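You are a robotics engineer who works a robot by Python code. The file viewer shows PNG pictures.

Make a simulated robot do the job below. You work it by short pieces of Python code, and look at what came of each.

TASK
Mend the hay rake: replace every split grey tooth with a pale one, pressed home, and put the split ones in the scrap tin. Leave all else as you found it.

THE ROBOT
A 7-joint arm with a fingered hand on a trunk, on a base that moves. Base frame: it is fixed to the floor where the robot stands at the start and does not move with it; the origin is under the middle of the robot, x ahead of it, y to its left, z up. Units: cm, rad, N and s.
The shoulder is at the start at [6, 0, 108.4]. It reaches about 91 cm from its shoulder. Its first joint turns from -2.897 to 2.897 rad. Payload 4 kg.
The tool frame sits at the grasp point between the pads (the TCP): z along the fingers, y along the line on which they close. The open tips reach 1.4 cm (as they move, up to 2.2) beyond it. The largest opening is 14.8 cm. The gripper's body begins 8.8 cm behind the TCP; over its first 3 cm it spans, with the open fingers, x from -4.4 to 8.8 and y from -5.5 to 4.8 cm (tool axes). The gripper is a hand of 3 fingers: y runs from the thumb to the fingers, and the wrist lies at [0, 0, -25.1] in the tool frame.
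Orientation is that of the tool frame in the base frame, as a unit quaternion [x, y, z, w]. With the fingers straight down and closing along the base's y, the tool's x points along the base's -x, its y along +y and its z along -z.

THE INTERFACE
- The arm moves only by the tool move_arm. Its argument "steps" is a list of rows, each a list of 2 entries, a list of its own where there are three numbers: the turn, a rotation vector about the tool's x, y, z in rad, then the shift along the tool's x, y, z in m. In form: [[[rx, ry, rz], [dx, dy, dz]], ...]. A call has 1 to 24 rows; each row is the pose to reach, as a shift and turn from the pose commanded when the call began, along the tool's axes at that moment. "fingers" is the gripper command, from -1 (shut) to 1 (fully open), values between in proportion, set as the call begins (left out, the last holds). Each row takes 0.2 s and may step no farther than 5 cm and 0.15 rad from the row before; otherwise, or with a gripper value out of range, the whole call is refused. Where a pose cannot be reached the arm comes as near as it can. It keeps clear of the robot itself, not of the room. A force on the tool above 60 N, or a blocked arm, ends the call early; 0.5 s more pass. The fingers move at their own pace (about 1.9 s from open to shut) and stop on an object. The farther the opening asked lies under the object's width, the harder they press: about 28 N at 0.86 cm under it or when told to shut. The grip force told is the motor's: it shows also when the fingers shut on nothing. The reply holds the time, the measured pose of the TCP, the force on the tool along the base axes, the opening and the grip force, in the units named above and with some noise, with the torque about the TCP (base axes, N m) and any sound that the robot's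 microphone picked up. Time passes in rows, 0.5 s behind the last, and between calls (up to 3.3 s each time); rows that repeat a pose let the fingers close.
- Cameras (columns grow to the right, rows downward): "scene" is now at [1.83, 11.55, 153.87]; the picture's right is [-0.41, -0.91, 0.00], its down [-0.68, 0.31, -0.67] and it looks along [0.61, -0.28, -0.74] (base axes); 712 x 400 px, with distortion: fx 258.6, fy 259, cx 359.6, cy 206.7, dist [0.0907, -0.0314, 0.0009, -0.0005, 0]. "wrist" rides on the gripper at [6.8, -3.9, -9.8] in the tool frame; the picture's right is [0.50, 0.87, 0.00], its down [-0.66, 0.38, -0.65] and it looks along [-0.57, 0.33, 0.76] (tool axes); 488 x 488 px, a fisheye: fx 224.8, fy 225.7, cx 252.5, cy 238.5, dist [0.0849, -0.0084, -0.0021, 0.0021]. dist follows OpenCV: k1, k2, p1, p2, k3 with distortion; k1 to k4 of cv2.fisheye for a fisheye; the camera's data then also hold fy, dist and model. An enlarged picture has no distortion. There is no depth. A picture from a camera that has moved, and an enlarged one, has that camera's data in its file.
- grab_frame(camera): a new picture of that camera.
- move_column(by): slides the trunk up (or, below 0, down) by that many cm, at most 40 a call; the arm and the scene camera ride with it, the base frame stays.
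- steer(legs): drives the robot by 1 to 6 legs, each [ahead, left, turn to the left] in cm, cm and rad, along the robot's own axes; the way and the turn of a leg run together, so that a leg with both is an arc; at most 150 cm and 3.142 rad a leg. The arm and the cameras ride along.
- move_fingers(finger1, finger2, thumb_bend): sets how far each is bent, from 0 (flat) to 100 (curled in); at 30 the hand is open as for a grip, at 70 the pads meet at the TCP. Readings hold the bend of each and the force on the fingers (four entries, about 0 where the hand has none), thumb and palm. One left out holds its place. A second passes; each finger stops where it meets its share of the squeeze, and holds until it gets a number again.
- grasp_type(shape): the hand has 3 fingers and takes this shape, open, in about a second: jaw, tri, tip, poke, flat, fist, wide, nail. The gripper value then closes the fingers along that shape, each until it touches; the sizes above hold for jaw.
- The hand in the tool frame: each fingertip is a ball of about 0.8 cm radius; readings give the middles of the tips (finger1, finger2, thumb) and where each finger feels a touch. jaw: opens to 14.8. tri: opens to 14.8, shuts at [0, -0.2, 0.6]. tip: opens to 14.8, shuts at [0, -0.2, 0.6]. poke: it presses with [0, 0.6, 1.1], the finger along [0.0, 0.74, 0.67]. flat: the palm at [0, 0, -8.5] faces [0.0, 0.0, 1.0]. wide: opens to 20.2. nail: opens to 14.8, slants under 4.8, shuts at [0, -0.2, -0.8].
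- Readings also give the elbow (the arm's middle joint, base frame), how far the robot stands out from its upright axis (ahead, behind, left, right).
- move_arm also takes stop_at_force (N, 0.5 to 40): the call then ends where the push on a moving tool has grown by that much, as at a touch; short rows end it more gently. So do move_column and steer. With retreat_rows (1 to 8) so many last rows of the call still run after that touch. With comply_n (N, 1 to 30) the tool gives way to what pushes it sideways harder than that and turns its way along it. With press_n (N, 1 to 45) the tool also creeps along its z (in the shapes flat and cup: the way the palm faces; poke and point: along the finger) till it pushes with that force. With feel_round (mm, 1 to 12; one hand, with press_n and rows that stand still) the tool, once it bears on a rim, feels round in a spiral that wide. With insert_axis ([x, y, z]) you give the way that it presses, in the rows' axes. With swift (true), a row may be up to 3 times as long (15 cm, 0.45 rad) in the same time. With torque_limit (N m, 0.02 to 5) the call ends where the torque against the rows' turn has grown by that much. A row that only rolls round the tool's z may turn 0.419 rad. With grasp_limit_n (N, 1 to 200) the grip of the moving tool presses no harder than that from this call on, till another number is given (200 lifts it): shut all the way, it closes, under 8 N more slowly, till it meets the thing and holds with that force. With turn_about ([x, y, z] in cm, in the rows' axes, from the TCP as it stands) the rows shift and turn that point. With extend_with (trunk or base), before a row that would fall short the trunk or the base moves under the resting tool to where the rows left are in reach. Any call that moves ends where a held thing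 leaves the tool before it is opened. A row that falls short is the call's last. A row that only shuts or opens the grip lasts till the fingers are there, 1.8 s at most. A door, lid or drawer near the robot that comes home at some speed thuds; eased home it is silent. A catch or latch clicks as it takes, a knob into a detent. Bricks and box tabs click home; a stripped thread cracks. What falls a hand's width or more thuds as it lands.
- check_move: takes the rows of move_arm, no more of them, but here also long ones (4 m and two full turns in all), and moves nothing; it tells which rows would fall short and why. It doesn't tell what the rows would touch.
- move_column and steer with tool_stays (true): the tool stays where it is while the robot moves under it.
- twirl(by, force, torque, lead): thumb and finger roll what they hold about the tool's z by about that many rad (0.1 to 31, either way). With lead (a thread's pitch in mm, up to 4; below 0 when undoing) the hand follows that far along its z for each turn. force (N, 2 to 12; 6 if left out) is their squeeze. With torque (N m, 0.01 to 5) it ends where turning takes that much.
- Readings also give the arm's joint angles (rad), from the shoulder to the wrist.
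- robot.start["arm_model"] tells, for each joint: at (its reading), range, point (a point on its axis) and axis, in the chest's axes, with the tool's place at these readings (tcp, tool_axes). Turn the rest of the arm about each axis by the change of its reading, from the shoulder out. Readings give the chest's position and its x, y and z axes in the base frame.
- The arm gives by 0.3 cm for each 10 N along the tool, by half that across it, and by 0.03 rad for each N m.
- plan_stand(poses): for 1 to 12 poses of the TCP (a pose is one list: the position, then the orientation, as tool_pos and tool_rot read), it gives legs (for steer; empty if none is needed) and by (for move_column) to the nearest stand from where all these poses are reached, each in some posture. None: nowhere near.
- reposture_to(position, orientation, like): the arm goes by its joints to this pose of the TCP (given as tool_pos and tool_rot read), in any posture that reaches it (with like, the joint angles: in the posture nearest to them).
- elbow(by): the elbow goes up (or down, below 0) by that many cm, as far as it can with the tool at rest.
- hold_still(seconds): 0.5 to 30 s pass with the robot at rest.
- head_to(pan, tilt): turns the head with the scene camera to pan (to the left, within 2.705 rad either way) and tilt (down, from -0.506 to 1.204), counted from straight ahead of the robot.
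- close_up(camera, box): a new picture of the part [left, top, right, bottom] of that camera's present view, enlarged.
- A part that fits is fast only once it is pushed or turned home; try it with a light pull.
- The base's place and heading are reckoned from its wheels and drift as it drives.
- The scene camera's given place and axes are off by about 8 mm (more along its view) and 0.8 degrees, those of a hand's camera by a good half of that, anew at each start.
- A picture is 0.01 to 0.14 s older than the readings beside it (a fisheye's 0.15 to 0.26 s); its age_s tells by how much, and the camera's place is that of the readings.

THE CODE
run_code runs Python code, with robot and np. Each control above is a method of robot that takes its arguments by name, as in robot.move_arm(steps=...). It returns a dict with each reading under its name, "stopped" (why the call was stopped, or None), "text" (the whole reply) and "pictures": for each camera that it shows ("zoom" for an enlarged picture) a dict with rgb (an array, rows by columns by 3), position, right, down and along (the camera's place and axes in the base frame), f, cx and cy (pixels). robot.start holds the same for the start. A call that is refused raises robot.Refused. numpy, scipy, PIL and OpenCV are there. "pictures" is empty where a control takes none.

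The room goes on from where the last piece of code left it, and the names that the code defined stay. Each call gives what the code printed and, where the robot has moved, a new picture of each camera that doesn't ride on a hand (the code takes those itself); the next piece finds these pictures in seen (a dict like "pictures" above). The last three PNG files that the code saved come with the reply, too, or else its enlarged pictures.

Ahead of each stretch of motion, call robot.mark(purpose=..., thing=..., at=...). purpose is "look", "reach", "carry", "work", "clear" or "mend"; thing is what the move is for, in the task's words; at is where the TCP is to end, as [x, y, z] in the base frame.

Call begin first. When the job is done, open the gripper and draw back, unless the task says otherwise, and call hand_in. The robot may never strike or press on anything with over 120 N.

Request:
begin()

```text
The code runs in /workdir/runs/start0.
t: 0.0
tool_pos: [21.77, -25.18, 108.98]
tool_rot: [-0.001, 1.0, 0.001, 0.0]
ft_force: [0.2, 0.3, 0.6]
moment: [-0.01, 0.02, 0.0]
finger_gap: 14.8
finger_force: 0.0
shape: jaw
bend: [30.0, 30.0, 30.0]
finger forces: [0.0, 0.0, 0.1, 0.0, 0.1, 0.0]
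fingertips: [[7.14, 4.08, 0.58], [-7.08, 4.13, 0.68], [0.02, -8.2, 0.62]]
joint angles: [0.07, -0.25, -0.799, 2.096, -0.188, 1.227, -2.36]
elbow: [0.07, -2.08, 141.74]
trunk travel left (down, up): [-51.9, 7.1]
robot x, y, heading: [0.26, -0.07, -0.003]
stands out: [30.1, 28.5, 30.9, 34.2]
chest position: [0.0, 0.03, 108.41]
chest axes: [[1.0, 0.0, 0.0], [0.0, 1.0, 0.0], [0.0, 0.0, 1.0]]
head pan, tilt: [-0.424, 0.834]
at 0 s; pictures: scene
```

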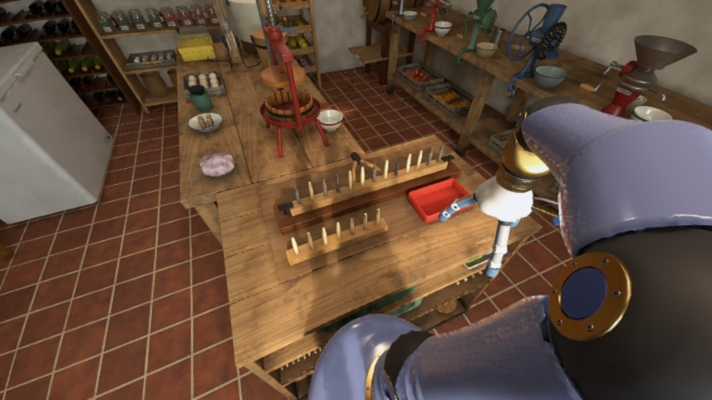

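```python
print(robot.start.keys())
print(robot.start['text'])
print(robot.start['arm_model'])
from PIL import Image
r=robot.close_up(camera='scene', box=[260,120,490,280])
z=r['pictures']['zoom']
print({k:v for k,v in z.items() if k!='rgb'}, z['rgb'].shape)
Image.fromarray(z['rgb']).save('a.png')
r=robot.grab_frame(camera='wrist')
w=r['pictures']['wrist']
print({k:v for k,v in w.items() if k!='rgb'}, w['rgb'].shape)
Image.fromarray(w['rgb']).save('b.png')
```

```text
dict_keys(['stopped', 'text', 't', 'tool_pos', 'tool_rot', 'ft_force', 'moment', 'finger_gap', 'finger_force', 'shape', 'bend', 'finger forces', 'fingertips', 'joint angles', 'elbow', 'trunk travel left (down, up)', 'robot x, y, heading', 'stands out', 'chest position', 'chest axes', 'head pan, tilt', 'pictures', 'arm_model'])
t: 0.0
tool_pos: [21.77, -25.18, 108.98]
tool_rot: [-0.001, 1.0, 0.001, 0.0]
ft_force: [0.2, 0.3, 0.6]
moment: [-0.01, 0.02, 0.0]
finger_gap: 14.8
finger_force: 0.0
shape: jaw
bend: [30.0, 30.0, 30.0]
finger forces: [0.0, 0.0, 0.1, 0.0, 0.1, 0.0]
fingertips: [[7.14, 4.08, 0.58], [-7.08, 4.13, 0.68], [0.02, -8.2, 0.62]]
joint angles: [0.07, -0.25, -0.799, 2.096, -0.188, 1.227, -2.36]
elbow: [0.07, -2.08, 141.74]
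trunk travel left (down, up): [-51.9, 7.1]
robot x, y, heading: [0.26, -0.07, -0.003]
stands out: [30.1, 28.5, 30.9, 34.2]
chest position: [0.0, 0.03, 108.41]
chest axes: [[1.0, 0.0, 0.0], [0.0, 1.0, 0.0], [0.0, 0.0, 1.0]]
head pan, tilt: [-0.424, 0.834]
{'at': [0.07016, -0.24958, -0.79919, 2.09649, -0.18937, 1.22679, -2.36003], 'range': [[-2.86234, 2.86234], [-1.46608, 2.05949], [-2.56563, 2.56563], [0.03491, 2.56563], [-2.86234, 2.86234], [-2.00713, 2.00713], [-3.00197, 3.00197]], 'point': [[6.0, 0.0, -16.17], [6.0, 0.0, 0.02], [3.52, 0.17, 9.8], [-0.01, -2.2, 33.27], [7.22, -10.46, 33.15], [21.8, -25.15, 25.73], [21.8, -25.15, 18.73]], 'axis': [[0.0, 0.0, -1.0], [0.0702, 0.9975, 0.0], [-0.2464, 0.0173, 0.969], [0.7418, 0.6468, 0.177], [0.6631, -0.6682, -0.3373], [0.7098, 0.7044, -0.0001], [-0.0001, 0.0, -1.0]], 'slides': [False, False, False, False, False, False, False], 'tcp': [21.8, -25.15, 0.67], 'tool_axes': [[-1.0, 0.0, 0.0001], [0.0, 1.0, 0.0], [-0.0001, 0.0, -1.0]]}
{'position': array([  1.83,  11.55, 153.87]), 'right': array([-0.412 , -0.9112,  0.    ]), 'down': array([-0.6754,  0.3054, -0.6712]), 'along': array([ 0.6116, -0.2765, -0.7413]), 'f': 649.5, 'cx': 318.7, 'cy': 215.3, 'age_s': 0.024} (398, 712, 3)
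{'position': array([ 14.96, -29.01, 118.84]), 'right': array([-0.4999,  0.8661, -0.0009]), 'down': array([0.6548, 0.3786, 0.6541]), 'along': array([ 0.5669,  0.3263, -0.7564]), 'f': 224.8, 'cx': 252.5, 'cy': 238.5, 'fy': 225.7, 'dist': array([ 0.0849, -0.0084, -0.0021,  0.0021]), 'model': 'fisheye', 'age_s': 0.188} (488, 488, 3)
at 0 s; pictures: a.png, b.png
```

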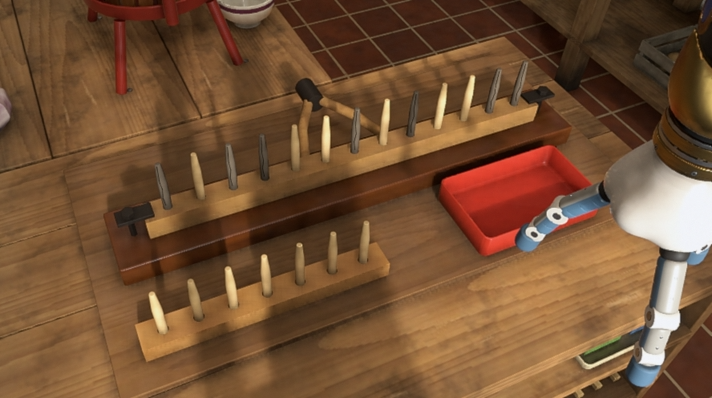

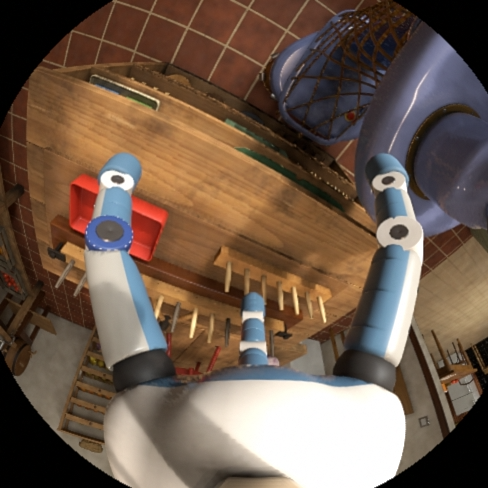

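```python
import os
def zoom(cam,box,name):
    r=robot.close_up(camera=cam, box=box)
    z=r['pictures']['zoom']
    Image.fromarray(z['rgb']).save(name)
    print(name,{k:v for k,v in z.items() if k!='rgb'}, z['rgb'].shape)
    return z
Z1=zoom('scene',[275,155,375,225],'z1.png')
Z2=zoom('scene',[365,135,465,200],'z2.png')
Z3=zoom('scene',[280,200,395,270],'z3.png')
```

```text
z1.png {'position': array([  1.83,  11.55, 153.87]), 'right': array([-0.412 , -0.9112,  0.    ]), 'down': array([-0.6754,  0.3054, -0.6712]), 'along': array([ 0.6116, -0.2765, -0.7413]), 'f': 1475.5, 'cx': 550.8, 'cy': 293.6, 'age_s': 0.024} (398, 712, 3)
z2.png {'position': array([  1.83,  11.55, 153.87]), 'right': array([-0.412 , -0.9112,  0.    ]), 'down': array([-0.6754,  0.3054, -0.6712]), 'along': array([ 0.6116, -0.2765, -0.7413]), 'f': 1594.9, 'cx': 18.7, 'cy': 438.7, 'age_s': 0.024} (398, 712, 3)
z3.png {'position': array([  1.83,  11.55, 153.87]), 'right': array([-0.412 , -0.9112,  0.    ]), 'down': array([-0.6754,  0.3054, -0.6712]), 'along': array([ 0.6116, -0.2765, -0.7413]), 'f': 1480.6, 'cx': 480.7, 'cy': 38.1, 'age_s': 0.024} (398, 712, 3)
at 0 s; pictures: z1.png, z2.png, z3.png
```

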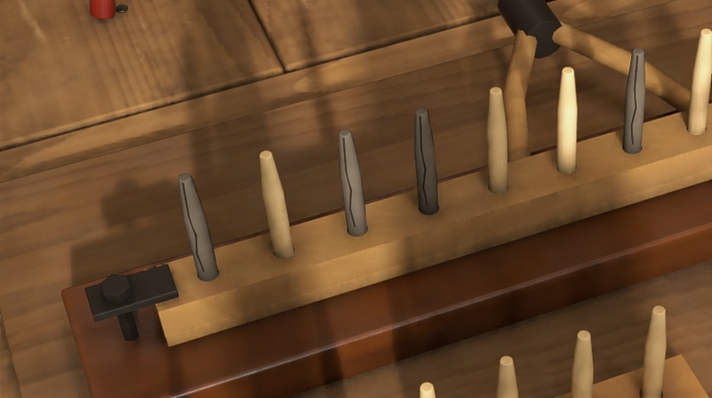

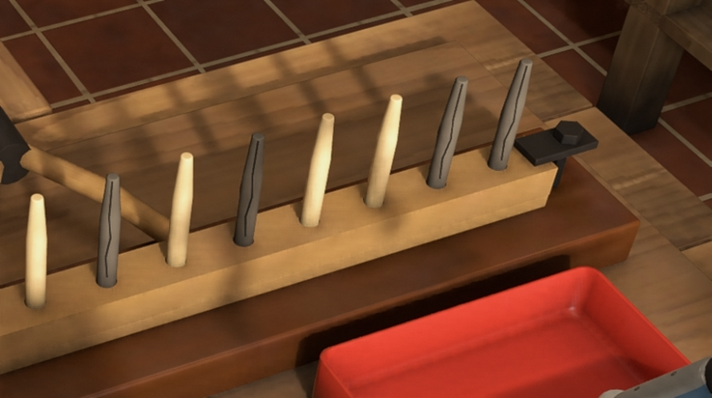

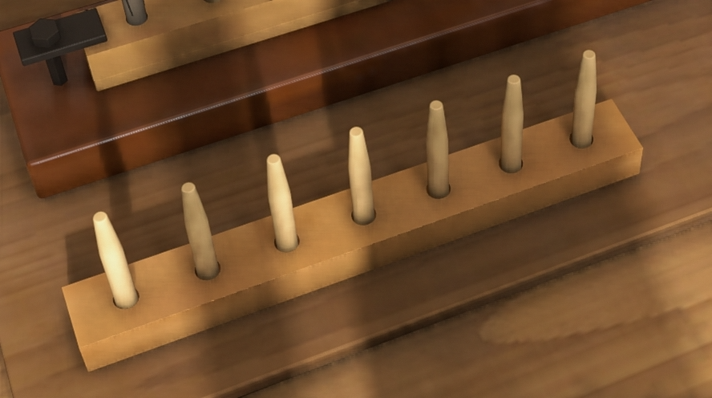

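```python
W1=zoom('wrist',[190,230,350,350],'w1.png')
W2=zoom('wrist',[30,160,210,350],'w2.png')
Z4=zoom('scene',[330,135,490,235],'z4.png')
```

```text
w1.png {'position': array([ 14.96, -29.01, 118.84]), 'right': array([-0.4999,  0.8661, -0.0009]), 'down': array([0.6548, 0.3786, 0.6541]), 'along': array([ 0.5669,  0.3263, -0.7564]), 'f': 617.5, 'cx': 186.8, 'cy': 84.5, 'age_s': 0.188} (488, 488, 3)
w2.png {'position': array([ 14.96, -29.01, 118.84]), 'right': array([-0.4999,  0.8661, -0.0009]), 'down': array([0.6548, 0.3786, 0.6541]), 'along': array([ 0.5669,  0.3263, -0.7564]), 'f': 381.3, 'cx': 560.6, 'cy': 197.6, 'age_s': 0.188} (488, 488, 3)
z4.png {'position': array([  1.83,  11.55, 153.87]), 'right': array([-0.412 , -0.9112,  0.    ]), 'down': array([-0.6754,  0.3054, -0.6712]), 'along': array([ 0.6116, -0.2765, -0.7413]), 'f': 1036.2, 'cx': 159.0, 'cy': 284.6, 'age_s': 0.024} (398, 712, 3)
at 0 s; pictures: w1.png, w2.png, z4.png
```

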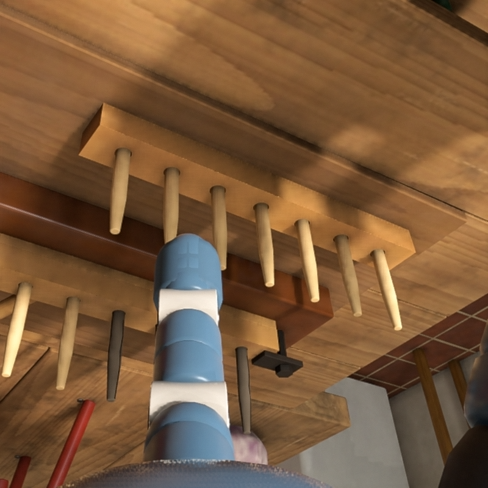

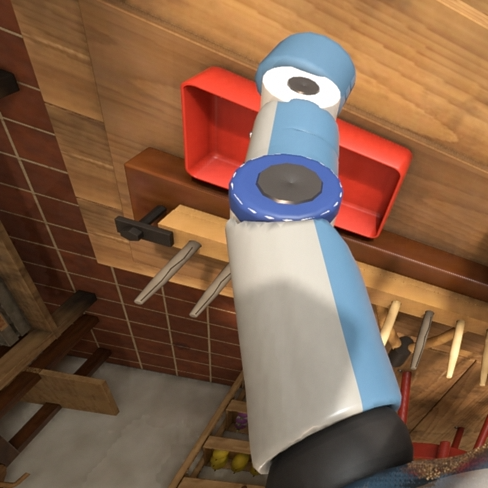

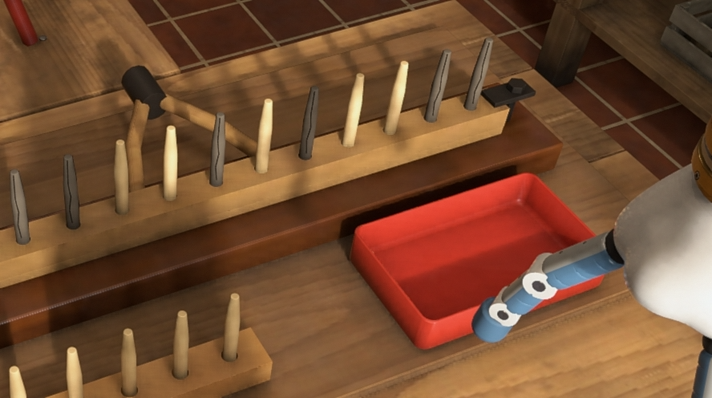

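```python
def ray(c,u,v):
    d=c['along']+c['right']*(u-c['cx'])/c['f']+c['down']*(v-c['cy'])/c.get('fy',c['f'])
    return np.array(c['position'],float), d/np.linalg.norm(d)
def tri(*rs):
    A=np.zeros((3,3));b=np.zeros(3)
    for p,d in rs:
        M=np.eye(3)-np.outer(d,d);A+=M;b+=M@p
    X=np.linalg.solve(A,b)
    return X,[round(float(np.linalg.norm(np.cross(X-p,d))),2) for p,d in rs]
def onz(c,u,v,z):
    p,d=ray(c,u,v);return p+d*(z-p[2])/d[2]
def proj(c,X):
    d=np.array(X)-c['position'];zz=d@c['along']
    return np.array([c['cx']+c['f']*(d@c['right'])/zz,c['cy']+c.get('fy',c['f'])*(d@c['down'])/zz])
np.set_printoptions(precision=2,suppress=True)
St=[(100,216),(189,187),(274,158),(356,131),(436,105),(514,79),(589,54)]
Sb=[(126,299),(207,270),(287,242),(364,216),(438,189),(511,164),(582,139)]
Wt={0:(398,327),1:(357,313),2:(315,299),3:(269,284),6:(115,231)}
Wb={0:(378,253),1:(341,239),2:(302,223),3:(261,207),4:(218,190),5:(172,172),6:(123,153)}
for i in Wt: print('S tip',i,tri(ray(Z3,*St[i]),ray(W1,*Wt[i])))
for i in Wb: print('S base',i,tri(ray(Z3,*Sb[i]),ray(W1,*Wb[i])))
print('T1b',tri(ray(Z1,208,273),ray(W1,241,350)))
print('T4b',tri(ray(Z1,429,208),ray(W1,118,314)))
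print('T4t',tri(ray(Z1,422,112),ray(W1,111,398)))
print('T5b',tri(ray(Z1,498,186),ray(W1,73,300)))
print('T5t',tri(ray(Z1,496,91),ray(W1,61,388)))
print('T6b',tri(ray(Z1,567,166),ray(W1,25,286)))
print('T6t',tri(ray(Z1,569,71),ray(W1,6,374)))
print('T13b',tri(ray(Z2,498,163),ray(W2,194,245)))
print('T13t',tri(ray(Z2,527,62),ray(W2,138,301)))
print('T12t',tri(ray(Z2,462,79),ray(W2,193,314)))
print('tin rim far-right',tri(ray(Z4,528,175),ray(W2,183,84)))
print('tin rim near-left',tri(ray(Z4,428,322),ray(W2,410,152)))
print('tin rim far-left',tri(ray(Z4,356,229),ray(W2,376,236)))
```

```text
S tip 0 (array([49.02, 11.15, 92.83]), [0.05, 0.05])
S tip 1 (array([48.88,  6.57, 92.89]), [0.05, 0.05])
S tip 2 (array([48.69,  2.06, 93.07]), [0.07, 0.07])
S tip 3 (array([48.58, -2.42, 93.15]), [0.05, 0.05])
S tip 6 (array([ 47.95, -15.75,  93.57]), [0.12, 0.12])
S base 0 (array([48.93, 11.19, 85.51]), [0.06, 0.06])
S base 1 (array([48.83,  6.68, 85.61]), [0.06, 0.06])
S base 2 (array([48.67,  2.12, 85.69]), [0.02, 0.02])
S base 3 (array([48.48, -2.37, 85.8 ]), [0.03, 0.03])
S base 4 (array([48.34, -6.82, 85.94]), [0.02, 0.02])
S base 5 (array([ 48.13, -11.29,  86.1 ]), [0.02, 0.02])
S base 6 (array([ 47.93, -15.74,  86.28]), [0.04, 0.04])
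T1b (array([64.36,  5.57, 89.81]), [0.15, 0.15])
T4b (array([63.8 , -8.23, 90.08]), [0.18, 0.18])
T4t (array([63.84, -8.26, 97.58]), [0.33, 0.33])
T5b (array([ 63.69, -12.77,  90.13]), [0.27, 0.27])
T5t (array([ 63.51, -12.75,  97.85]), [0.33, 0.33])
T6b (array([ 63.37, -17.34,  90.32]), [0.29, 0.29])
T6t (array([ 63.37, -17.35,  97.85]), [0.36, 0.36])
T13b (array([ 62.07, -48.39,  91.12]), [0.44, 0.44])
T13t (array([ 62.51, -48.77,  98.13]), [0.55, 0.55])
T12t (array([ 62.73, -44.35,  98.04]), [0.54, 0.54])
tin rim far-right (array([ 66.62, -66.67,  67.38]), [3.64, 3.64])
tin rim near-left (array([ 42.63, -31.67,  86.86]), [1.09, 1.09])
tin rim far-left (array([ 54.6 , -31.64,  88.  ]), [0.37, 0.37])
at 0 s; pictures: none, as the robot has not moved
```

```python
import cv2
from scipy.spatial.transform import Rotation as Rot
S0=robot.start['pictures']['scene']
print({k:v for k,v in S0.items() if k!='rgb'})
def ray_raw(c,u,v):
    K=np.array([[c['f'],0,c['cx']],[0,c.get('fy',c['f']),c['cy']],[0,0,1.]])
    pt=np.array([[[u,v]]],float)
    if c.get('model')=='fisheye':
        n=cv2.fisheye.undistortPoints(pt,K,np.array(c['dist'],float))[0,0]
    elif 'dist' in c:
        n=cv2.undistortPoints(pt,K,np.array(c['dist'],float))[0,0]
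    else: n=np.array([(u-c['cx'])/c['f'],(v-c['cy'])/c['f']])
    d=c['along']+c['right']*n[0]+c['down']*n[1]
    return np.array(c['position'],float),d/np.linalg.norm(d)
def onz_raw(c,u,v,z):
    p,d=ray_raw(c,u,v);return p+d*(z-p[2])/d[2]
print('rack corner bottom',tri(ray(Z3,88,370),ray(W1,410,232)), 'top',tri(ray(Z3,83,343),ray(W1,415,253)))
print('rack corner R bottom',tri(ray(Z3,640,174),ray(W1,104,103)), 'top',tri(ray(Z3,642,147),ray(W1,100,124)))
W0=w
print('bench corner R',tri(ray_raw(S0,541,228),ray_raw(W0,38,68)))
for z in (81,82,83):
    print(z,[onz_raw(S0,*p,z) for p in [(238,366),(400,292),(541,228),(217,196)]])
print('ferrule',tri(ray(Z4,143,90),ray(W2,400,352)))
Z5=zoom('scene',[200,230,560,400],'z5.png')
def Rdown(yaw):
    return Rot.from_euler('z',yaw)*Rot.from_quat([0,1,0,0])
q=Rdown(np.radians(-32.4)).as_quat()
poses=[[[64.4,5.6,93],list(q)],[[64.4,5.6,105],list(q)],[[62.2,-48.5,93],list(q)],[[62.2,-48.5,105],list(q)],[[49,11.2,89],list(q)],[[48,-15.7,89],list(q)],[[48,-42,92],list(q)]]
try:
    print(robot.plan_stand(poses=poses)['text'])
except Exception as e: print(e)
```

```text
{'position': array([  1.83,  11.55, 153.87]), 'right': array([-0.41, -0.91,  0.  ]), 'down': array([-0.68,  0.31, -0.67]), 'along': array([ 0.61, -0.28, -0.74]), 'f': 258.6, 'cx': 359.6, 'cy': 206.7, 'fy': 259.0, 'dist': array([ 0.09, -0.03,  0.  , -0.  ,  0.  ]), 'model': 'radial', 'age_s': 0.024}
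rack corner bottom (array([47.01, 14.2 , 83.26]), [0.08, 0.08]) top (array([47.08, 13.96, 85.69]), [0.03, 0.03])
rack corner R bottom (array([ 45.75, -18.57,  84.11]), [0.02, 0.02]) top (array([ 45.94, -18.6 ,  86.32]), [0.05, 0.05])
bench corner R (array([ 20.2 , -44.82, 102.47]), [0.31, 0.31])
81 [array([27.4 , 31.71, 81.  ]), array([ 26.75, -12.59,  81.  ]), array([ 27.41, -68.27,  81.  ]), array([89.67, 32.12, 81.  ])]
82 [array([27.05, 31.43, 82.  ]), array([ 26.4 , -12.25,  82.  ]), array([ 27.06, -67.18,  82.  ]), array([88.47, 31.84, 82.  ])]
83 [array([26.7 , 31.16, 83.  ]), array([ 26.06, -11.92,  83.  ]), array([ 26.71, -66.08,  83.  ]), array([87.26, 31.55, 83.  ])]
ferrule (array([ 80.43, -22.05,  88.43]), [0.46, 0.46])
z5.png {'position': array([  1.83,  11.55, 153.87]), 'right': array([-0.41, -0.91,  0.  ]), 'down': array([-0.68,  0.31, -0.67]), 'along': array([ 0.61, -0.28, -0.74]), 'f': 529.8, 'cx': 317.3, 'cy': -10.4, 'age_s': 0.024} (398, 712, 3)
a pose must be a list of 7 entries
at 0 s; pictures: z5.png
```

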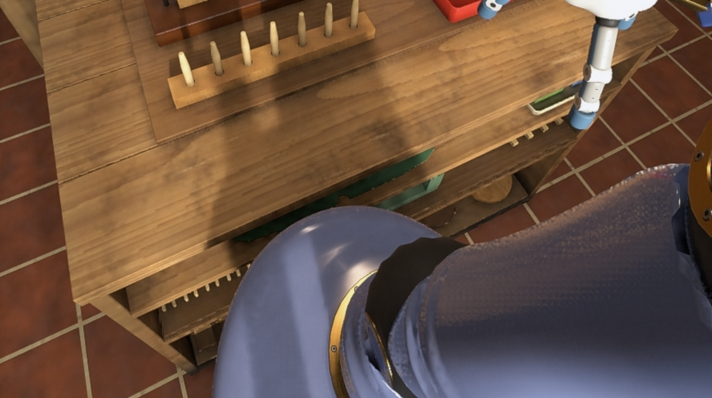

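```python
P=[[64.4,5.6,93],[64.4,5.6,103],[62.2,-48.5,93],[62.2,-48.5,103],[49,11.2,89],[48,-15.7,89],[48,-42,92]]
for yaw in (-32.4,27.6,87.6,-92.4):
    q=list(Rdown(np.radians(yaw)).as_quat())
    try:
        r=robot.plan_stand(poses=[p+q for p in P]); print(yaw,r['text'])
    except Exception as e: print(e)
W3=zoom('wrist',[180,0,440,240],'w3.png')
```

```text
-32.4 legs: None
by: None
27.6 legs: None
by: None
87.6 legs: None
by: None
-92.4 legs: None
by: None
w3.png {'position': array([ 14.96, -29.01, 118.84]), 'right': array([-0.5 ,  0.87, -0.  ]), 'down': array([0.65, 0.38, 0.65]), 'along': array([ 0.57,  0.33, -0.76]), 'f': 186.0, 'cx': 88.9, 'cy': 398.7, 'age_s': 0.188} (488, 488, 3)
at 0 s; pictures: scene, w3.png
```

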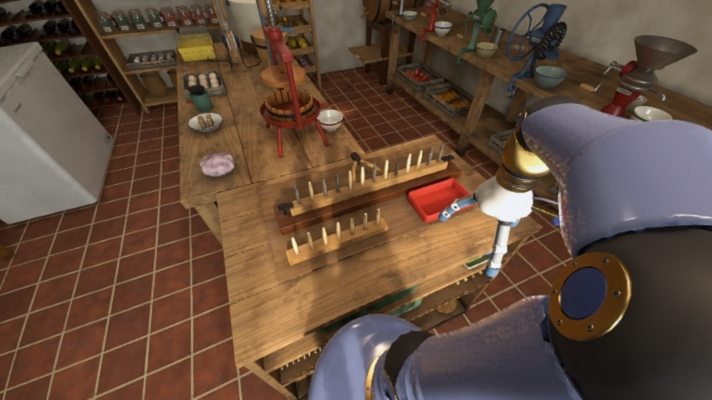

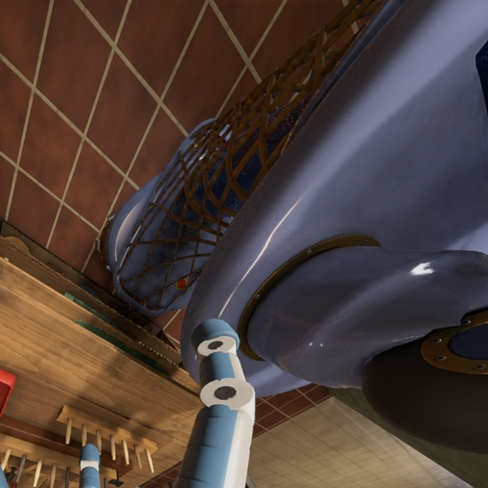

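```python
class St: pass
G=St()
G.p=np.array([21.8,-25.15,109.03]); G.R=Rot.from_quat([0,1,0,0])
def row_for(p,R,p0=None,R0=None):
    p0=G.p if p0 is None else p0; R0=G.R if R0 is None else R0
    return [list(map(float,(R0.inv()*R).as_rotvec())), list(map(float,R0.inv().apply(np.array(p)-p0)/100))]
YAW=np.radians(-32.4)
RD=Rdown(YAW)
Tn={1:(64.4,5.6),3:(64.0,-3.5),4:(63.8,-8.1),7:(63.2,-21.7),9:(62.8,-30.7),12:(62.3,-44.2),13:(62.1,-48.7)}
for k,(x,y) in Tn.items():
    r=robot.check_move(steps=[row_for([x,y,104],RD),row_for([x,y,93],RD)])
    print(k,r['text'])
r=robot.check_move(steps=[row_for([48,-42,100],RD),row_for([48,-42,91],RD),row_for([49,11,100],RD),row_for([49,11,89],RD)])
print(r['text'])
q=list(RD.as_quat())
for sel in ([1,3,4],[1,3,4,7],[1,7,9],[7,9,12,13],[9,12,13],[4,13],[3,13]):
    P=[[Tn[k][0],Tn[k][1],z]+q for k in sel for z in (93,102)]
    print(sel,robot.plan_stand(poses=P)['text'])
```

```text
1 every row is in reach
fingertips at the last pose, as now bent (base frame): [[60.6, 12.9, 92.4], [72.6, 5.3, 92.4], [60.0, -1.3, 92.4]]
3 every row is in reach
fingertips at the last pose, as now bent (base frame): [[60.2, 3.8, 92.4], [72.2, -3.8, 92.4], [59.6, -10.4, 92.4]]
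4 every row is in reach
fingertips at the last pose, as now bent (base frame): [[60.0, -0.8, 92.4], [72.0, -8.4, 92.4], [59.4, -15.0, 92.4]]
7 every row is in reach
fingertips at the last pose, as now bent (base frame): [[59.4, -14.4, 92.4], [71.4, -22.0, 92.4], [58.8, -28.6, 92.4]]
9 would fall short: row 1, 2 (row 1: the arm is stretched; short by 1.8 cm and 0.017 rad; another posture of the arm reaches the last pose; with extend_with the robot looks for a place from which the rows are in reach)
fingertips at the last pose, as now bent (base frame): [[59.0, -23.4, 92.4], [71.0, -31.0, 92.4], [58.4, -37.6, 92.4]]
12 would fall short: row 1, 2 (row 1: the arm is stretched; short by 9.3 cm and 0.105 rad; no clear posture reaches the last pose from here; it does with the base 20.0 cm ahead and 0.0 to the left; it does with the tool turned by [-0.279, -0.436, 0.0] rad about the base axes; with extend_with the robot looks for a place from which the rows are in reach)
fingertips at the last pose, as now bent (base frame): [[58.5, -36.9, 92.4], [70.5, -44.5, 92.4], [57.9, -51.1, 92.4]]
13 would fall short: row 1, 2 (row 1: the arm is stretched; short by 12.0 cm and 0.14 rad; no clear posture reaches the last pose from here; it does with the base 20.0 cm ahead and 0.0 to the left; with extend_with the robot looks for a place from which the rows are in reach)
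fingertips at the last pose, as now bent (base frame): [[58.3, -41.4, 92.4], [70.3, -49.0, 92.4], [57.7, -55.6, 92.4]]
every row is in reach
fingertips at the last pose, as now bent (base frame): [[45.2, 18.3, 88.4], [57.2, 10.7, 88.4], [44.6, 4.1, 88.4]]
[1, 3, 4] legs: []
by: 0.0
[1, 3, 4, 7] legs: [[0.0, -7.5, 0.0]]
by: 0.0
[1, 7, 9] legs: None
by: None
[7, 9, 12, 13] legs: [[0.0, -37.5, 0.0]]
by: 0.0
[9, 12, 13] legs: [[0.0, -37.5, 0.0]]
by: 0.0
[4, 13] legs: None
by: None
[3, 13] legs: None
by: None
at 0 s; pictures: scene
```

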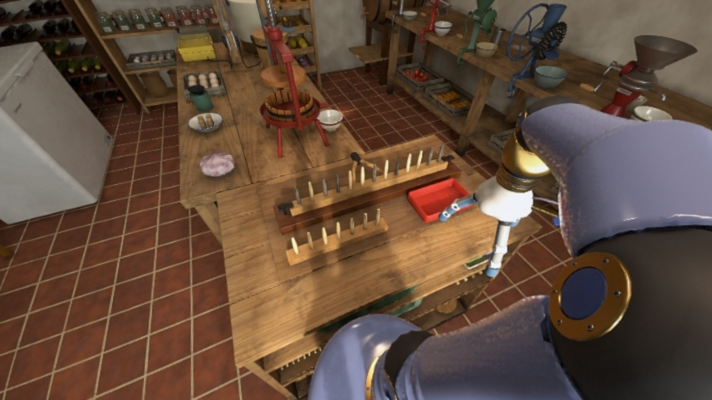

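```python
from scipy.spatial.transform import Slerp
LOG=[]
def gv(gap): return float(np.clip(-1+2*gap/14.8,-1,1))
def brief(r):
    ks=['t','tool_pos','ft_force','moment','finger_gap','finger_force','finger forces','fingertips']
    print('stopped:',r['stopped'],'|',' | '.join(f"{k}: {r.get(k)}" for k in ks))
def sync(r):
    G.p=np.array(r['tool_pos'],float); G.R=Rot.from_quat(r['tool_rot'])
def smooth_path(pts,rad=3.0):
    pts=[np.array(p,float) for p in pts]
    out=[pts[0]]
    for i in range(1,len(pts)-1):
        a,b,c=pts[i-1],pts[i],pts[i+1]
        la=np.linalg.norm(b-a); lc=np.linalg.norm(c-b)
        rr=rad[i-1] if hasattr(rad,'__len__') else rad
        ra=min(rr,la*(0.5 if i>1 else 0.95)); rc=min(rr,lc*(0.5 if i<len(pts)-2 else 0.95))
        p0=b+(a-b)/la*ra; p2=b+(c-b)/lc*rc
        for t in np.linspace(0,1,12): out.append((1-t)**2*p0+2*t*(1-t)*b+t*t*p2)
    out.append(pts[-1])
    out=np.array(out)
    s=np.r_[0,np.cumsum(np.linalg.norm(np.diff(out,axis=0),axis=1))]
    return out,s
def plan(pts,R1=None,vmax=4.2,rad=3.0,rot_span=(0,1),nmin=3):
    R1=G.R if R1 is None else R1
    P,s=smooth_path([G.p]+list(pts),rad)
    L=s[-1]; ang=(G.R.inv()*R1).magnitude()
    sl=Slerp([0,1],Rot.concatenate([G.R,R1]))
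    for n in range(nmin,25):
        k=np.arange(n)+0.5
        ramp=min(3.0,n/2)
        v=np.minimum(1,np.minimum(k,n-k)/ramp); u=np.cumsum(v)/v.sum()
        ur=np.clip((u-rot_span[0])/(rot_span[1]-rot_span[0]),0,1)
        if np.max(np.diff(np.r_[0,u]))*L<=vmax and np.max(np.diff(np.r_[0,ur]))*ang<=0.13: break
    ps=np.stack([np.interp(u*L,s,P[:,j]) for j in range(3)],1)
    return [(p,sl(float(t))) for p,t in zip(ps,ur)]
def run(poses,**kw):
    rows=[row_for(p,R) for p,R in poses]
    r=robot.move_arm(steps=rows,**kw)
    if r['stopped'] or 'press_n' in kw or 'comply_n' in kw: sync(r)
    else: G.p=np.array(poses[-1][0],float); G.R=poses[-1][1]
    G.last=r; LOG.append(r)
    return r
def go(pts,R1=None,vmax=4.2,rad=3.0,rot_span=(0,1),nmin=3,hold=0,**kw):
    ps=plan(pts,R1,vmax,rad,rot_span,nmin)
    ps=ps+[ps[-1]]*hold
    r=run(ps,**kw); brief(r); return r
robot.mark(purpose='reach',thing='split grey tooth 1',at=[64.4,5.6,93.5])
r=go([[56,-1,107],[64.2,5.6,103]],RD,rad=8,fingers=gv(3.6))
print(r['text'])
def frame(cam,name=None):
    c=robot.grab_frame(camera=cam)['pictures'][cam]
    if name: Image.fromarray(c['rgb']).save(name)
    return c
F1=frame('wrist','f1.png'); print({k:v for k,v in F1.items() if k!='rgb'})
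```

```text
stopped: None | t: 3.7 | tool_pos: [64.19, 5.7, 102.93] | ft_force: [0.1, 0.4, -0.3] | moment: [0.03, 0.02, -0.03] | finger_gap: 3.71 | finger_force: 0.1 | finger forces: [0.1, 0.0, 0.1, 0.0, 0.0, 0.0] | fingertips: [[2.19, 1.28, 0.6], [-2.2, 1.29, 0.64], [0.0, -2.55, 0.63]]
t: 3.7
tool_pos: [64.19, 5.7, 102.93]
tool_rot: [0.28, 0.96, -0.002, -0.002]
ft_force: [0.1, 0.4, -0.3]
moment: [0.03, 0.02, -0.03]
finger_gap: 3.71
finger_force: 0.1
shape: jaw
bend: [60.0, 61.0, 60.0]
finger forces: [0.1, 0.0, 0.1, 0.0, 0.0, 0.0]
fingertips: [[2.19, 1.28, 0.6], [-2.2, 1.29, 0.64], [0.0, -2.55, 0.63]]
joint angles: [-0.25, 0.792, -0.319, 0.965, 0.227, 1.419, -1.019]
elbow: [31.87, 5.39, 129.18]
joints allow a turn about the tool's z of: [4.363, -2.094]
trunk travel left (down, up): [-51.9, 7.1]
robot x, y, heading: [0.26, -0.07, -0.003]
stands out: [70.9, 28.5, 30.9, 26.1]
chest position: [0.01, 0.04, 108.41]
chest axes: [[1.0, 0.0, 0.0], [0.0, 1.0, -0.0001], [0.0, 0.0001, 1.0]]
head pan, tilt: [-0.424, 0.834]
{'position': array([ 56.46,   6.07, 112.91]), 'right': array([ 0.04,  1.  , -0.  ]), 'down': array([ 0.76, -0.03,  0.65]), 'along': array([ 0.65, -0.03, -0.76]), 'f': 224.8, 'cx': 252.5, 'cy': 238.5, 'fy': 225.7, 'dist': array([ 0.08, -0.01, -0.  ,  0.  ]), 'model': 'fisheye', 'age_s': 0.17}
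at 4 s; pictures: scene, f1.png
```

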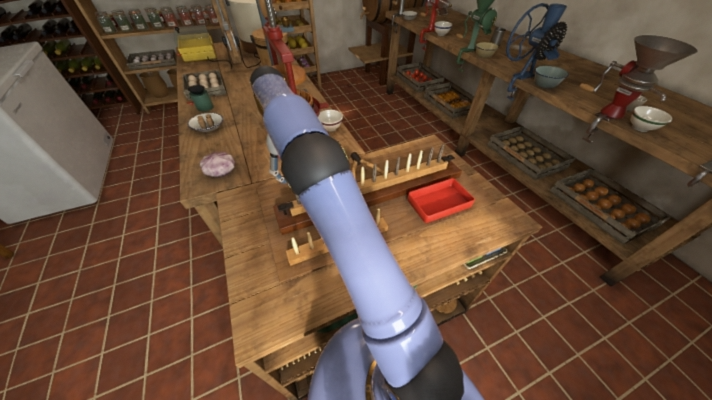

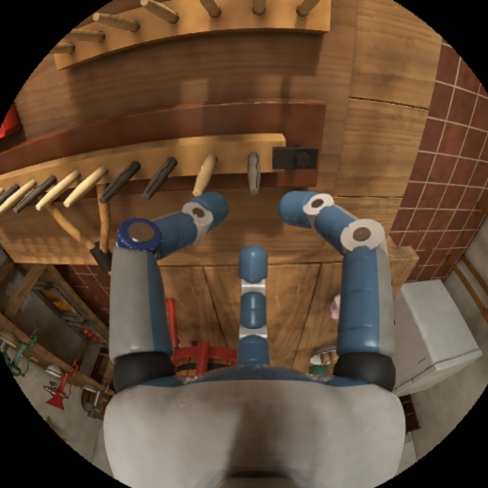

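```python
A1=zoom('wrist',[180,125,300,245],'a1.png')
A2=zoom('wrist',[55,120,195,260],'a2.png')
A3=zoom('scene',[395,165,485,230],'a3.png')
print(robot.grab_frame(camera='wrist').keys())
```

```text
a1.png {'position': array([ 56.46,   6.07, 112.91]), 'right': array([ 0.04,  1.  , -0.  ]), 'down': array([ 0.76, -0.03,  0.65]), 'along': array([ 0.65, -0.03, -0.76]), 'f': 836.6, 'cx': 296.8, 'cy': 462.9, 'age_s': 0.17} (488, 488, 3)
a2.png {'position': array([ 56.46,   6.07, 112.91]), 'right': array([ 0.04,  1.  , -0.  ]), 'down': array([ 0.76, -0.03,  0.65]), 'along': array([ 0.65, -0.03, -0.76]), 'f': 510.8, 'cx': 620.9, 'cy': 398.8, 'age_s': 0.17} (488, 488, 3)
a3.png {'position': array([  1.84,  11.57, 153.87]), 'right': array([-0.41, -0.91,  0.  ]), 'down': array([-0.68,  0.31, -0.67]), 'along': array([ 0.61, -0.28, -0.74]), 'f': 1589.0, 'cx': -130.6, 'cy': 255.0, 'age_s': 0.04} (398, 712, 3)
dict_keys(['stopped', 'text', 'taken', 'pictures'])
at 4 s; pictures: a1.png, a2.png, a3.png
```

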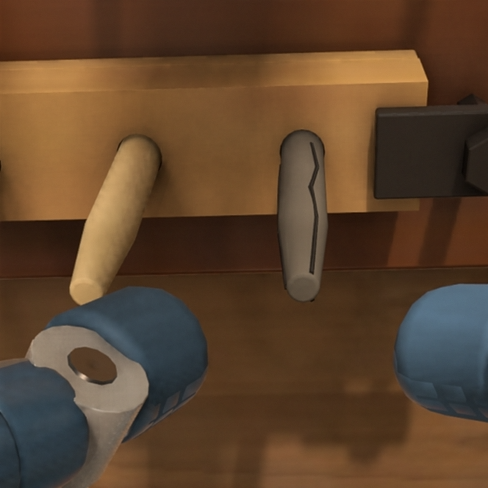

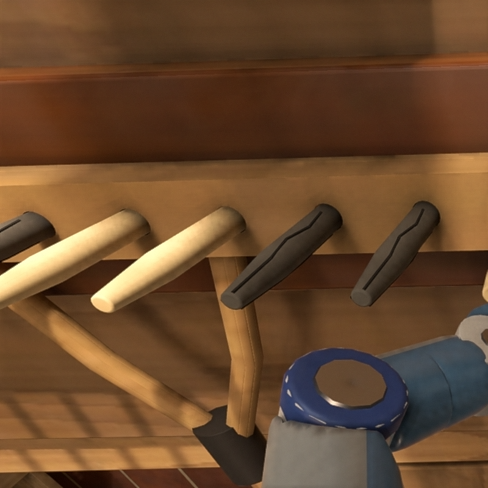

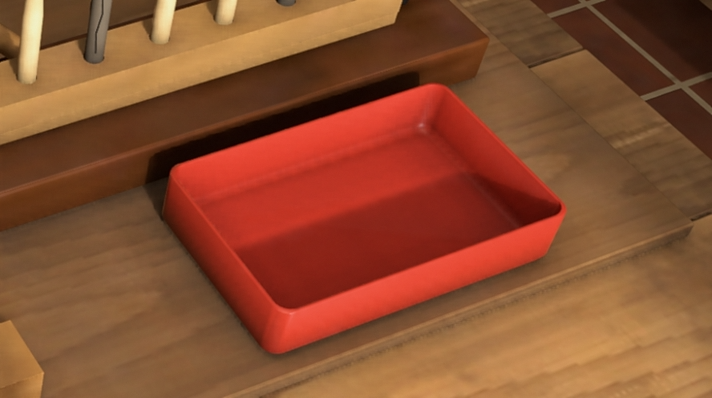

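```python
A4=zoom('wrist',[190,0,340,60],'a4.png')
A5=zoom('wrist',[50,0,200,80],'a5.png')
A6=zoom('wrist',[195,175,325,305],'a6.png')
```

```text
a4.png {'position': array([ 56.46,   6.07, 112.91]), 'right': array([ 0.04,  1.  , -0.  ]), 'down': array([ 0.76, -0.03,  0.65]), 'along': array([ 0.65, -0.03, -0.76]), 'f': 489.3, 'cx': 199.5, 'cy': 866.4, 'age_s': 0.17} (488, 488, 3)
a5.png {'position': array([ 56.46,   6.07, 112.91]), 'right': array([ 0.04,  1.  , -0.  ]), 'down': array([ 0.76, -0.03,  0.65]), 'along': array([ 0.65, -0.03, -0.76]), 'f': 260.6, 'cx': 558.6, 'cy': 558.6, 'age_s': 0.17} (488, 488, 3)
a6.png {'position': array([ 56.46,   6.07, 112.91]), 'right': array([ 0.04,  1.  , -0.  ]), 'down': array([ 0.76, -0.03,  0.65]), 'along': array([ 0.65, -0.03, -0.76]), 'f': 807.0, 'cx': 214.4, 'cy': 237.9, 'age_s': 0.17} (488, 488, 3)
at 4 s; pictures: a4.png, a5.png, a6.png
```

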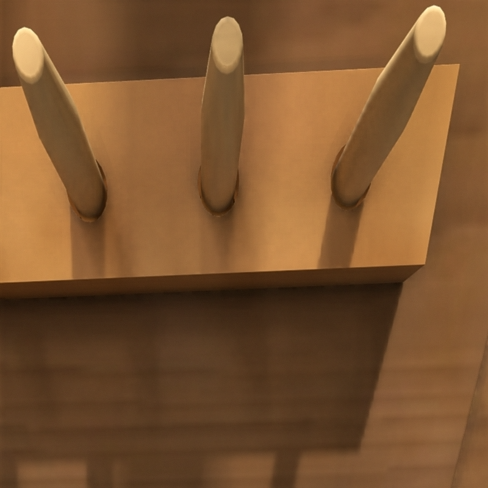

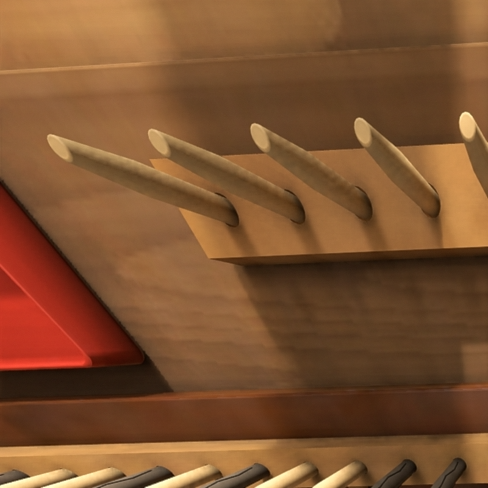

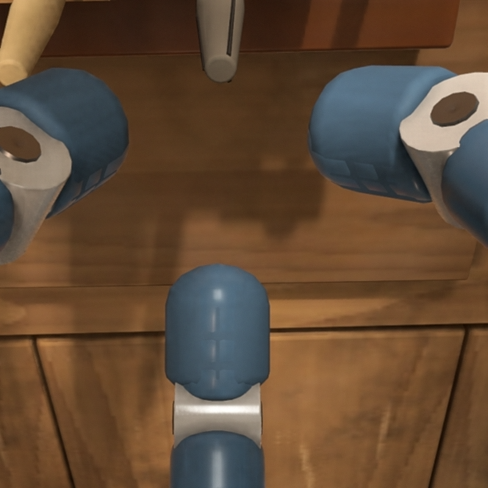

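```python
from scipy.optimize import least_squares
OBS=[]  # (cam, kind, viewid, point, u, v, sigma)
def add(c,kind,view,d,sig=1.5):
    for k,(u,v) in d.items(): OBS.append((c,kind,view,k,u,v,sig))
add(Z3,'s',0,{**{('St',i+1):St_ for i,St_ in enumerate([(100,216),(189,187),(274,158),(356,131),(436,105),(514,79),(589,54)])},**{('Sb',i+1):b for i,b in enumerate(Sb)}},1.5)
add(Z1,'s',0,{('Tt',1):(185,178),('Tt',2):(266,155),('Tt',3):(345,133),('Tt',4):(422,112),('Tt',5):(496,91),('Tt',6):(569,71),('Tt',7):(639,51),('Tt',8):(706,32),
  ('Tb',1):(208,273),('Tb',2):(284,251),('Tb',3):(357,229),('Tb',4):(429,208),('Tb',5):(498,186),('Tb',6):(567,166),('Tb',7):(632,147)},1.5)
add(Z2,'s',0,{('Tt',6):(37,197),('Tt',7):(113,176),('Tt',8):(187,156),('Tt',9):(258,136),('Tt',10):(328,116),('Tt',11):(396,97),('Tt',12):(462,79),('Tt',13):(527,62),
  ('Tb',7):(107,281),('Tb',8):(177,260),('Tb',9):(244,240),('Tb',10):(311,220),('Tb',11):(375,201),('Tb',12):(437,182),('Tb',13):(498,163)},1.5)
add(W1,'w',1,{**{('St',i+1):p for i,p in Wt.items()},**{('Sb',i+1):p for i,p in Wb.items()},('Tb',1):(241,350),('Tb',4):(118,314),('Tt',4):(111,398),('Tb',5):(73,300),('Tt',5):(61,388),('Tb',6):(25,286),('Tt',6):(6,374)},1.5)
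add(W2,'w',1,{('Tb',13):(194,245),('Tt',13):(138,301),('Tt',12):(193,314)},1.5)
add(A1,'w',2,{('Tt',1):(303,286),('Tb',1):(302,152),('Tt',2):(86,291),('Tb',2):(139,157)},1.5)
add(A2,'w',2,{('Tt',3):(361,297),('Tb',3):(425,217),('Tt',4):(232,300),('Tb',4):(326,219),('Tt',5):(102,303),('Tb',5):(229,222),('Tb',6):(132,225)},1.5)
add(A4,'w',2,{('St',1):(430,33),('St',2):(227,44),('St',3):(28,54),('Sb',1):(351,176),('Sb',2):(219,184),('Sb',3):(88,191)},2.5)
add(A5,'w',2,{('St',7):(60,148),('St',6):(159,143),('St',5):(260,137),('St',4):(364,133)},2.0)
# fingertip balls seen from the hand camera (tool frame points)
CAMT=np.array([6.8,-3.9,-9.8])
def camT(c,tp,tr):
    Rm=Rot.from_quat(tr).inv()
    d=dict(c); d['position']=Rm.apply(c['position']-np.array(tp))
    for k in ('right','down','along'): d[k]=Rm.apply(c[k])
    return d
A6t=camT(A6,G.last['tool_pos'],G.last['tool_rot']); print(A6t['position'],A6t['right'],A6t['down'],A6t['along'])
for p in [(2.19,1.27,0.62),(-2.2,1.27,0.62),(0,-2.54,0.62)]: print(p,proj(A6t,p))
def corr(c,x):
    B=np.stack([c['right'],c['down'],c['along']],1)
    d=dict(c); d['position']=np.array(c['position'])+B@x[:3]
    B2=B@Rot.from_rotvec(x[3:6]).as_matrix()
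    d['right'],d['down'],d['along']=B2.T
    return d
def model_pt(m,k):
    t,i=k
    o=m[:6] if t[0]=='T' else m[6:12]
    x0,y0,a,pitch,zb,zt=o
    return np.array([x0-(i-1)*pitch*np.sin(a),y0-(i-1)*pitch*np.cos(a),zt if t[1]=='t' else zb])
FOBS=[(A6t,(2.19,1.27,0.62),(372,128),4),(A6t,(-2.2,1.27,0.62),(218,316),4),(A6t,(0,-2.54,0.62),(66,131),4)]
def solve():
    views=sorted({o[2] for o in OBS if o[1]=='w'})
    def res(x):
        m=x[:12]; cs=x[12:18]; cw=x[18:24]; pv=x[24:].reshape(-1,6)
        out=[]
        for c,kind,view,k,u,v,sig in OBS:
            cc=corr(c,cs if kind=='s' else cw+pv[views.index(view)])
            out+=list((proj(cc,model_pt(m,k))-[u,v])/sig)
        for c,p,uv,sig in FOBS: out+=list((proj(corr(c,cw),p)-uv)/sig)
        out+=list(cs/[.6,.6,.9,.012,.012,.012])+list(cw/[.35,.35,.5,.007,.007,.007])+list((pv/[.07,.07,.07,.003,.003,.003]).ravel())
        return np.array(out)
    x0=np.r_[64.4,5.6,.04,4.5,90,97.5,49,11.2,.04,4.5,85.5,93,np.zeros(12+6*len(views))]
    s=least_squares(res,x0,x_scale='jac')
    cov=np.linalg.inv(s.jac.T@s.jac)
    np.set_printoptions(precision=3,suppress=True)
    print('rake',s.x[:6],np.sqrt(np.diag(cov))[:6]);print('rack',s.x[6:12],np.sqrt(np.diag(cov))[6:12]);print('scene',s.x[12:18]);print('wrist',s.x[18:24],np.sqrt(np.diag(cov))[18:24]);print('rms',np.sqrt(np.mean(s.fun**2)),'max',np.abs(s.fun).max())
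    G.m=s.x[:12];G.cs=s.x[12:18];G.cw=s.x[18:24]
    return s
s=solve()
print(s.x[24:].reshape(-1,6))
print(s.fun[2*len(OBS):2*len(OBS)+6])
```

```text
[ 6.74 -3.89 -9.94] [0.5  0.87 0.  ] [-0.65  0.38 -0.65] [-0.57  0.33  0.76]
(2.19, 1.27, 0.62) [358.95 108.34]
(-2.2, 1.27, 0.62) [214.16 287.39]
(0, -2.54, 0.62) [ 69.58 107.37]
rake [64.978  5.756  0.016  4.59  88.853 96.491] [0.139 0.09  0.004 0.014 0.178 0.165]
rack [49.619 11.427  0.017  4.484 84.554 92.013] [0.14  0.096 0.003 0.014 0.177 0.165]
scene [-1.097  0.515  2.032  0.001  0.004  0.002]
wrist [-0.059 -0.39   0.459  0.002 -0.001  0.003] [0.05  0.05  0.17  0.003 0.003 0.003]
rms 0.4399639170636064 max 2.257948283677693
[[-0.024  0.014 -0.031 -0.002 -0.002 -0.   ]
 [ 0.013 -0.022  0.006  0.002  0.001  0.001]]
[-0.699  0.695  0.178 -0.911  0.658 -0.03 ]
at 4 s; pictures: none, as the robot has not moved
```

```python
YAW=np.radians(-30.9); RD=Rdown(YAW)
T1=model_pt(G.m,('Tb',1))
robot.mark(purpose='reach',thing='split grey tooth 1',at=[float(T1[0]),float(T1[1]),92.4])
r=go([[T1[0],T1[1],99],[T1[0],T1[1],92.4]],RD,rad=2,vmax=2.5,rot_span=(0,0.5))
B1=zoom('wrist',[180,160,330,310],'b1.png')
F2=frame('wrist','f2.png')
```

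```text
stopped: None | t: 5.8 | tool_pos: [65.07, 5.78, 92.36] | ft_force: [-0.4, 0.0, -0.3] | moment: [0.01, 0.02, 0.01] | finger_gap: 3.71 | finger_force: 0.0 | finger forces: [0.0, 0.1, 0.1, 0.1, 0.0, 0.0] | fingertips: [[2.19, 1.28, 0.6], [-2.2, 1.29, 0.64], [0.0, -2.55, 0.63]]
b1.png {'position': array([ 57.19,   5.86, 102.05]), 'right': array([0.016, 1.   , 0.003]), 'down': array([ 0.756, -0.014,  0.654]), 'along': array([ 0.654, -0.008, -0.757]), 'f': 688.5, 'cx': 235.3, 'cy': 255.8, 'age_s': 0.16} (488, 488, 3)
at 6 s; pictures: scene, b1.png, f2.png
```

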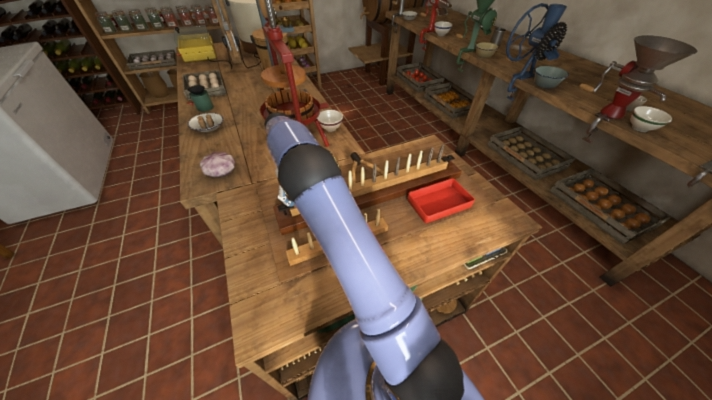

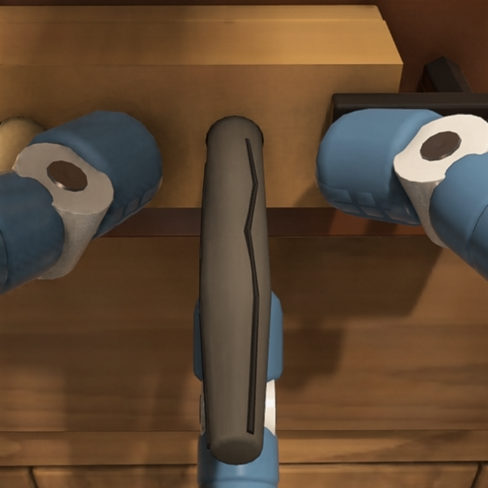

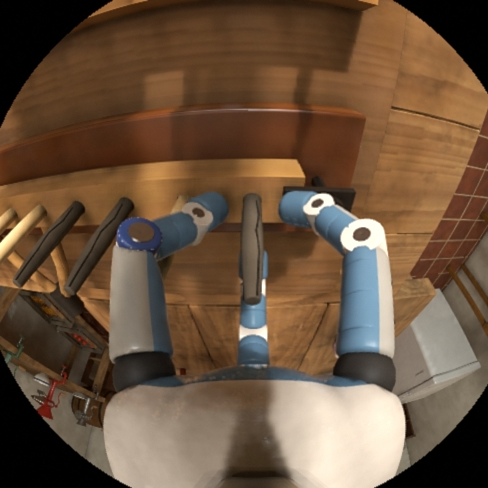

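```python
B2=zoom('wrist',[5,180,145,310],'b2.png')
add(B1,'w',3,{('Tt',1):(235,449),('Tb',1):(234.5,140)},2)
s=solve()
for k in [('Tt',3),('Tb',3),('Tt',4),('Tb',4),('Tb',5)]: print(k,proj(corr(B2,G.cw),model_pt(G.m,k)))
```

```text
b2.png {'position': array([ 57.19,   5.86, 102.05]), 'right': array([0.016, 1.   , 0.003]), 'down': array([ 0.756, -0.014,  0.654]), 'along': array([ 0.654, -0.008, -0.757]), 'f': 409.4, 'cx': 695.7, 'cy': 224.5, 'age_s': 0.16} (488, 488, 3)
rake [64.947  5.726  0.016  4.591 88.772 96.412] [0.129 0.068 0.004 0.013 0.165 0.154]
rack [49.572 11.402  0.017  4.485 84.495 91.956] [0.131 0.083 0.003 0.014 0.168 0.158]
scene [-1.079  0.545  2.057  0.     0.005  0.002]
wrist [-0.059 -0.382  0.455  0.002 -0.001  0.004] [0.049 0.05  0.17  0.003 0.003 0.003]
rms 0.4477801679821917 max 2.2852491423823693
('Tt', 3) [273.479 346.198]
('Tb', 3) [439.372 158.895]
('Tt', 4) [ 60.679 347.422]
('Tb', 4) [310.851 159.522]
('Tb', 5) [182.175 160.149]
at 6 s; pictures: b2.png
```

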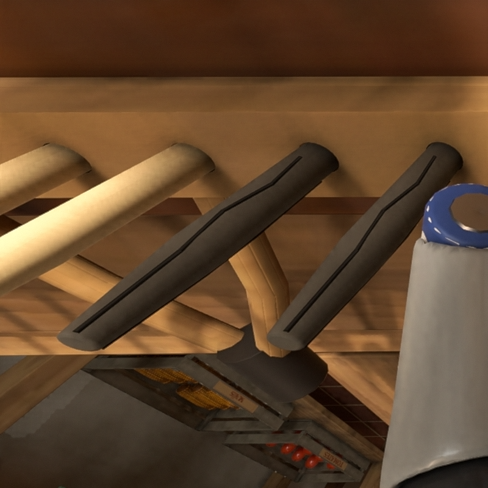

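```python
add(B2,'w',3,{('Tt',3):(288,340),('Tb',3):(443,159),('Tt',4):(81,341),('Tb',4):(315,160),('Tb',5):(187,160),('Tb',6):(60,160)},2)
GREY=[1,3,4,7,9,12,13]
def model_pt(m,k):
    t,i=k
    o=m[:6] if t[0]=='T' else m[6:12]
    x0,y0,a,pitch,zb,zt=o
    if t=='Tt' and i in GREY and len(m)>12: zt=zt+m[12]
    return np.array([x0-(i-1)*pitch*np.sin(a),y0-(i-1)*pitch*np.cos(a),zt if t[1]=='t' else zb])
def solve(fw=1.0,show=True):
    views=sorted({o[2] for o in OBS if o[1]=='w'})
    def res(x):
        m=x[:13]; cs=x[13:19]; cw=x[19:25]; pv=x[25:].reshape(-1,6)
        out=[]
        for c,kind,view,k,u,v,sig in OBS:
            cc=corr(c,cs if kind=='s' else cw+pv[views.index(view)])
            out+=list((proj(cc,model_pt(m,k))-[u,v])/sig)
        for c,p,uv,sig in FOBS: out+=list(fw*(proj(corr(c,cw),p)-uv)/sig)
        out+=list(cs/[.6,.6,.9,.012,.012,.012])+list(cw/[.35,.35,.5,.007,.007,.007])+list((pv/[.07,.07,.07,.003,.003,.003]).ravel())
        return np.array(out)
    x0=np.r_[64.4,5.6,.04,4.5,90,97.5,49,11.2,.04,4.5,85.5,93,0,np.zeros(12+6*len(views))]
    s=least_squares(res,x0,x_scale='jac')
    sd=np.sqrt(np.diag(np.linalg.inv(s.jac.T@s.jac)))
    if show:
        print('rake',s.x[:6],sd[:6],'grey dz',s.x[12]);print('rack',s.x[6:12],sd[6:12]);print('scene',s.x[13:19]);print('wrist',s.x[19:25],sd[19:25]);print('rms',np.sqrt(np.mean(s.fun**2)),'max',np.abs(s.fun).max())
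    G.m=s.x[:13];G.cs=s.x[13:19];G.cw=s.x[19:25];G.pv=s.x[25:].reshape(-1,6)
    return s
s=solve(0.0); s=solve(1.0); print(G.pv)
for o,f in zip(OBS,s.fun[:2*len(OBS)].reshape(-1,2)):
    if np.abs(f).max()>1.2: print(o[1:6],f)
```

```text
rake [64.512  5.847  0.013  4.615 89.722 97.399] [0.302 0.279 0.004 0.016 0.392 0.386] grey dz -0.0471184645498484
rack [49.045 11.503  0.014  4.504 85.41  92.906] [0.326 0.302 0.004 0.017 0.393 0.386]
scene [-0.827  0.37   0.751  0.002  0.004  0.   ]
wrist [ 0.018 -0.178 -0.769 -0.001  0.001  0.001] [0.278 0.295 0.389 0.002 0.003 0.003]
rms 0.44826549558956413 max 1.5374568840667153
rake [65.089  5.735  0.017  4.604 88.685 96.352] [0.123 0.068 0.003 0.012 0.159 0.154] grey dz -0.04957118349614646
rack [49.67  11.439  0.018  4.495 84.388 91.872] [0.128 0.081 0.003 0.013 0.164 0.155]
scene [-1.165  0.603  1.989  0.001  0.006  0.003]
wrist [-0.054 -0.417  0.438 -0.001 -0.001  0.004] [0.047 0.049 0.171 0.002 0.002 0.003]
rms 0.5055973069172786 max 2.209759157646731
[[-0.031 -0.021 -0.026  0.001 -0.002  0.   ]
 [-0.001 -0.03   0.102  0.002  0.002  0.001]
 [ 0.032  0.039 -0.106 -0.004  0.    -0.   ]]
('w', 3, ('Tb', 1), 234.5, 140) [-0.036  1.434]
('w', 3, ('Tt', 3), 288, 340) [-1.256  0.355]
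at 6 s; pictures: none, as the robot has not moved
```

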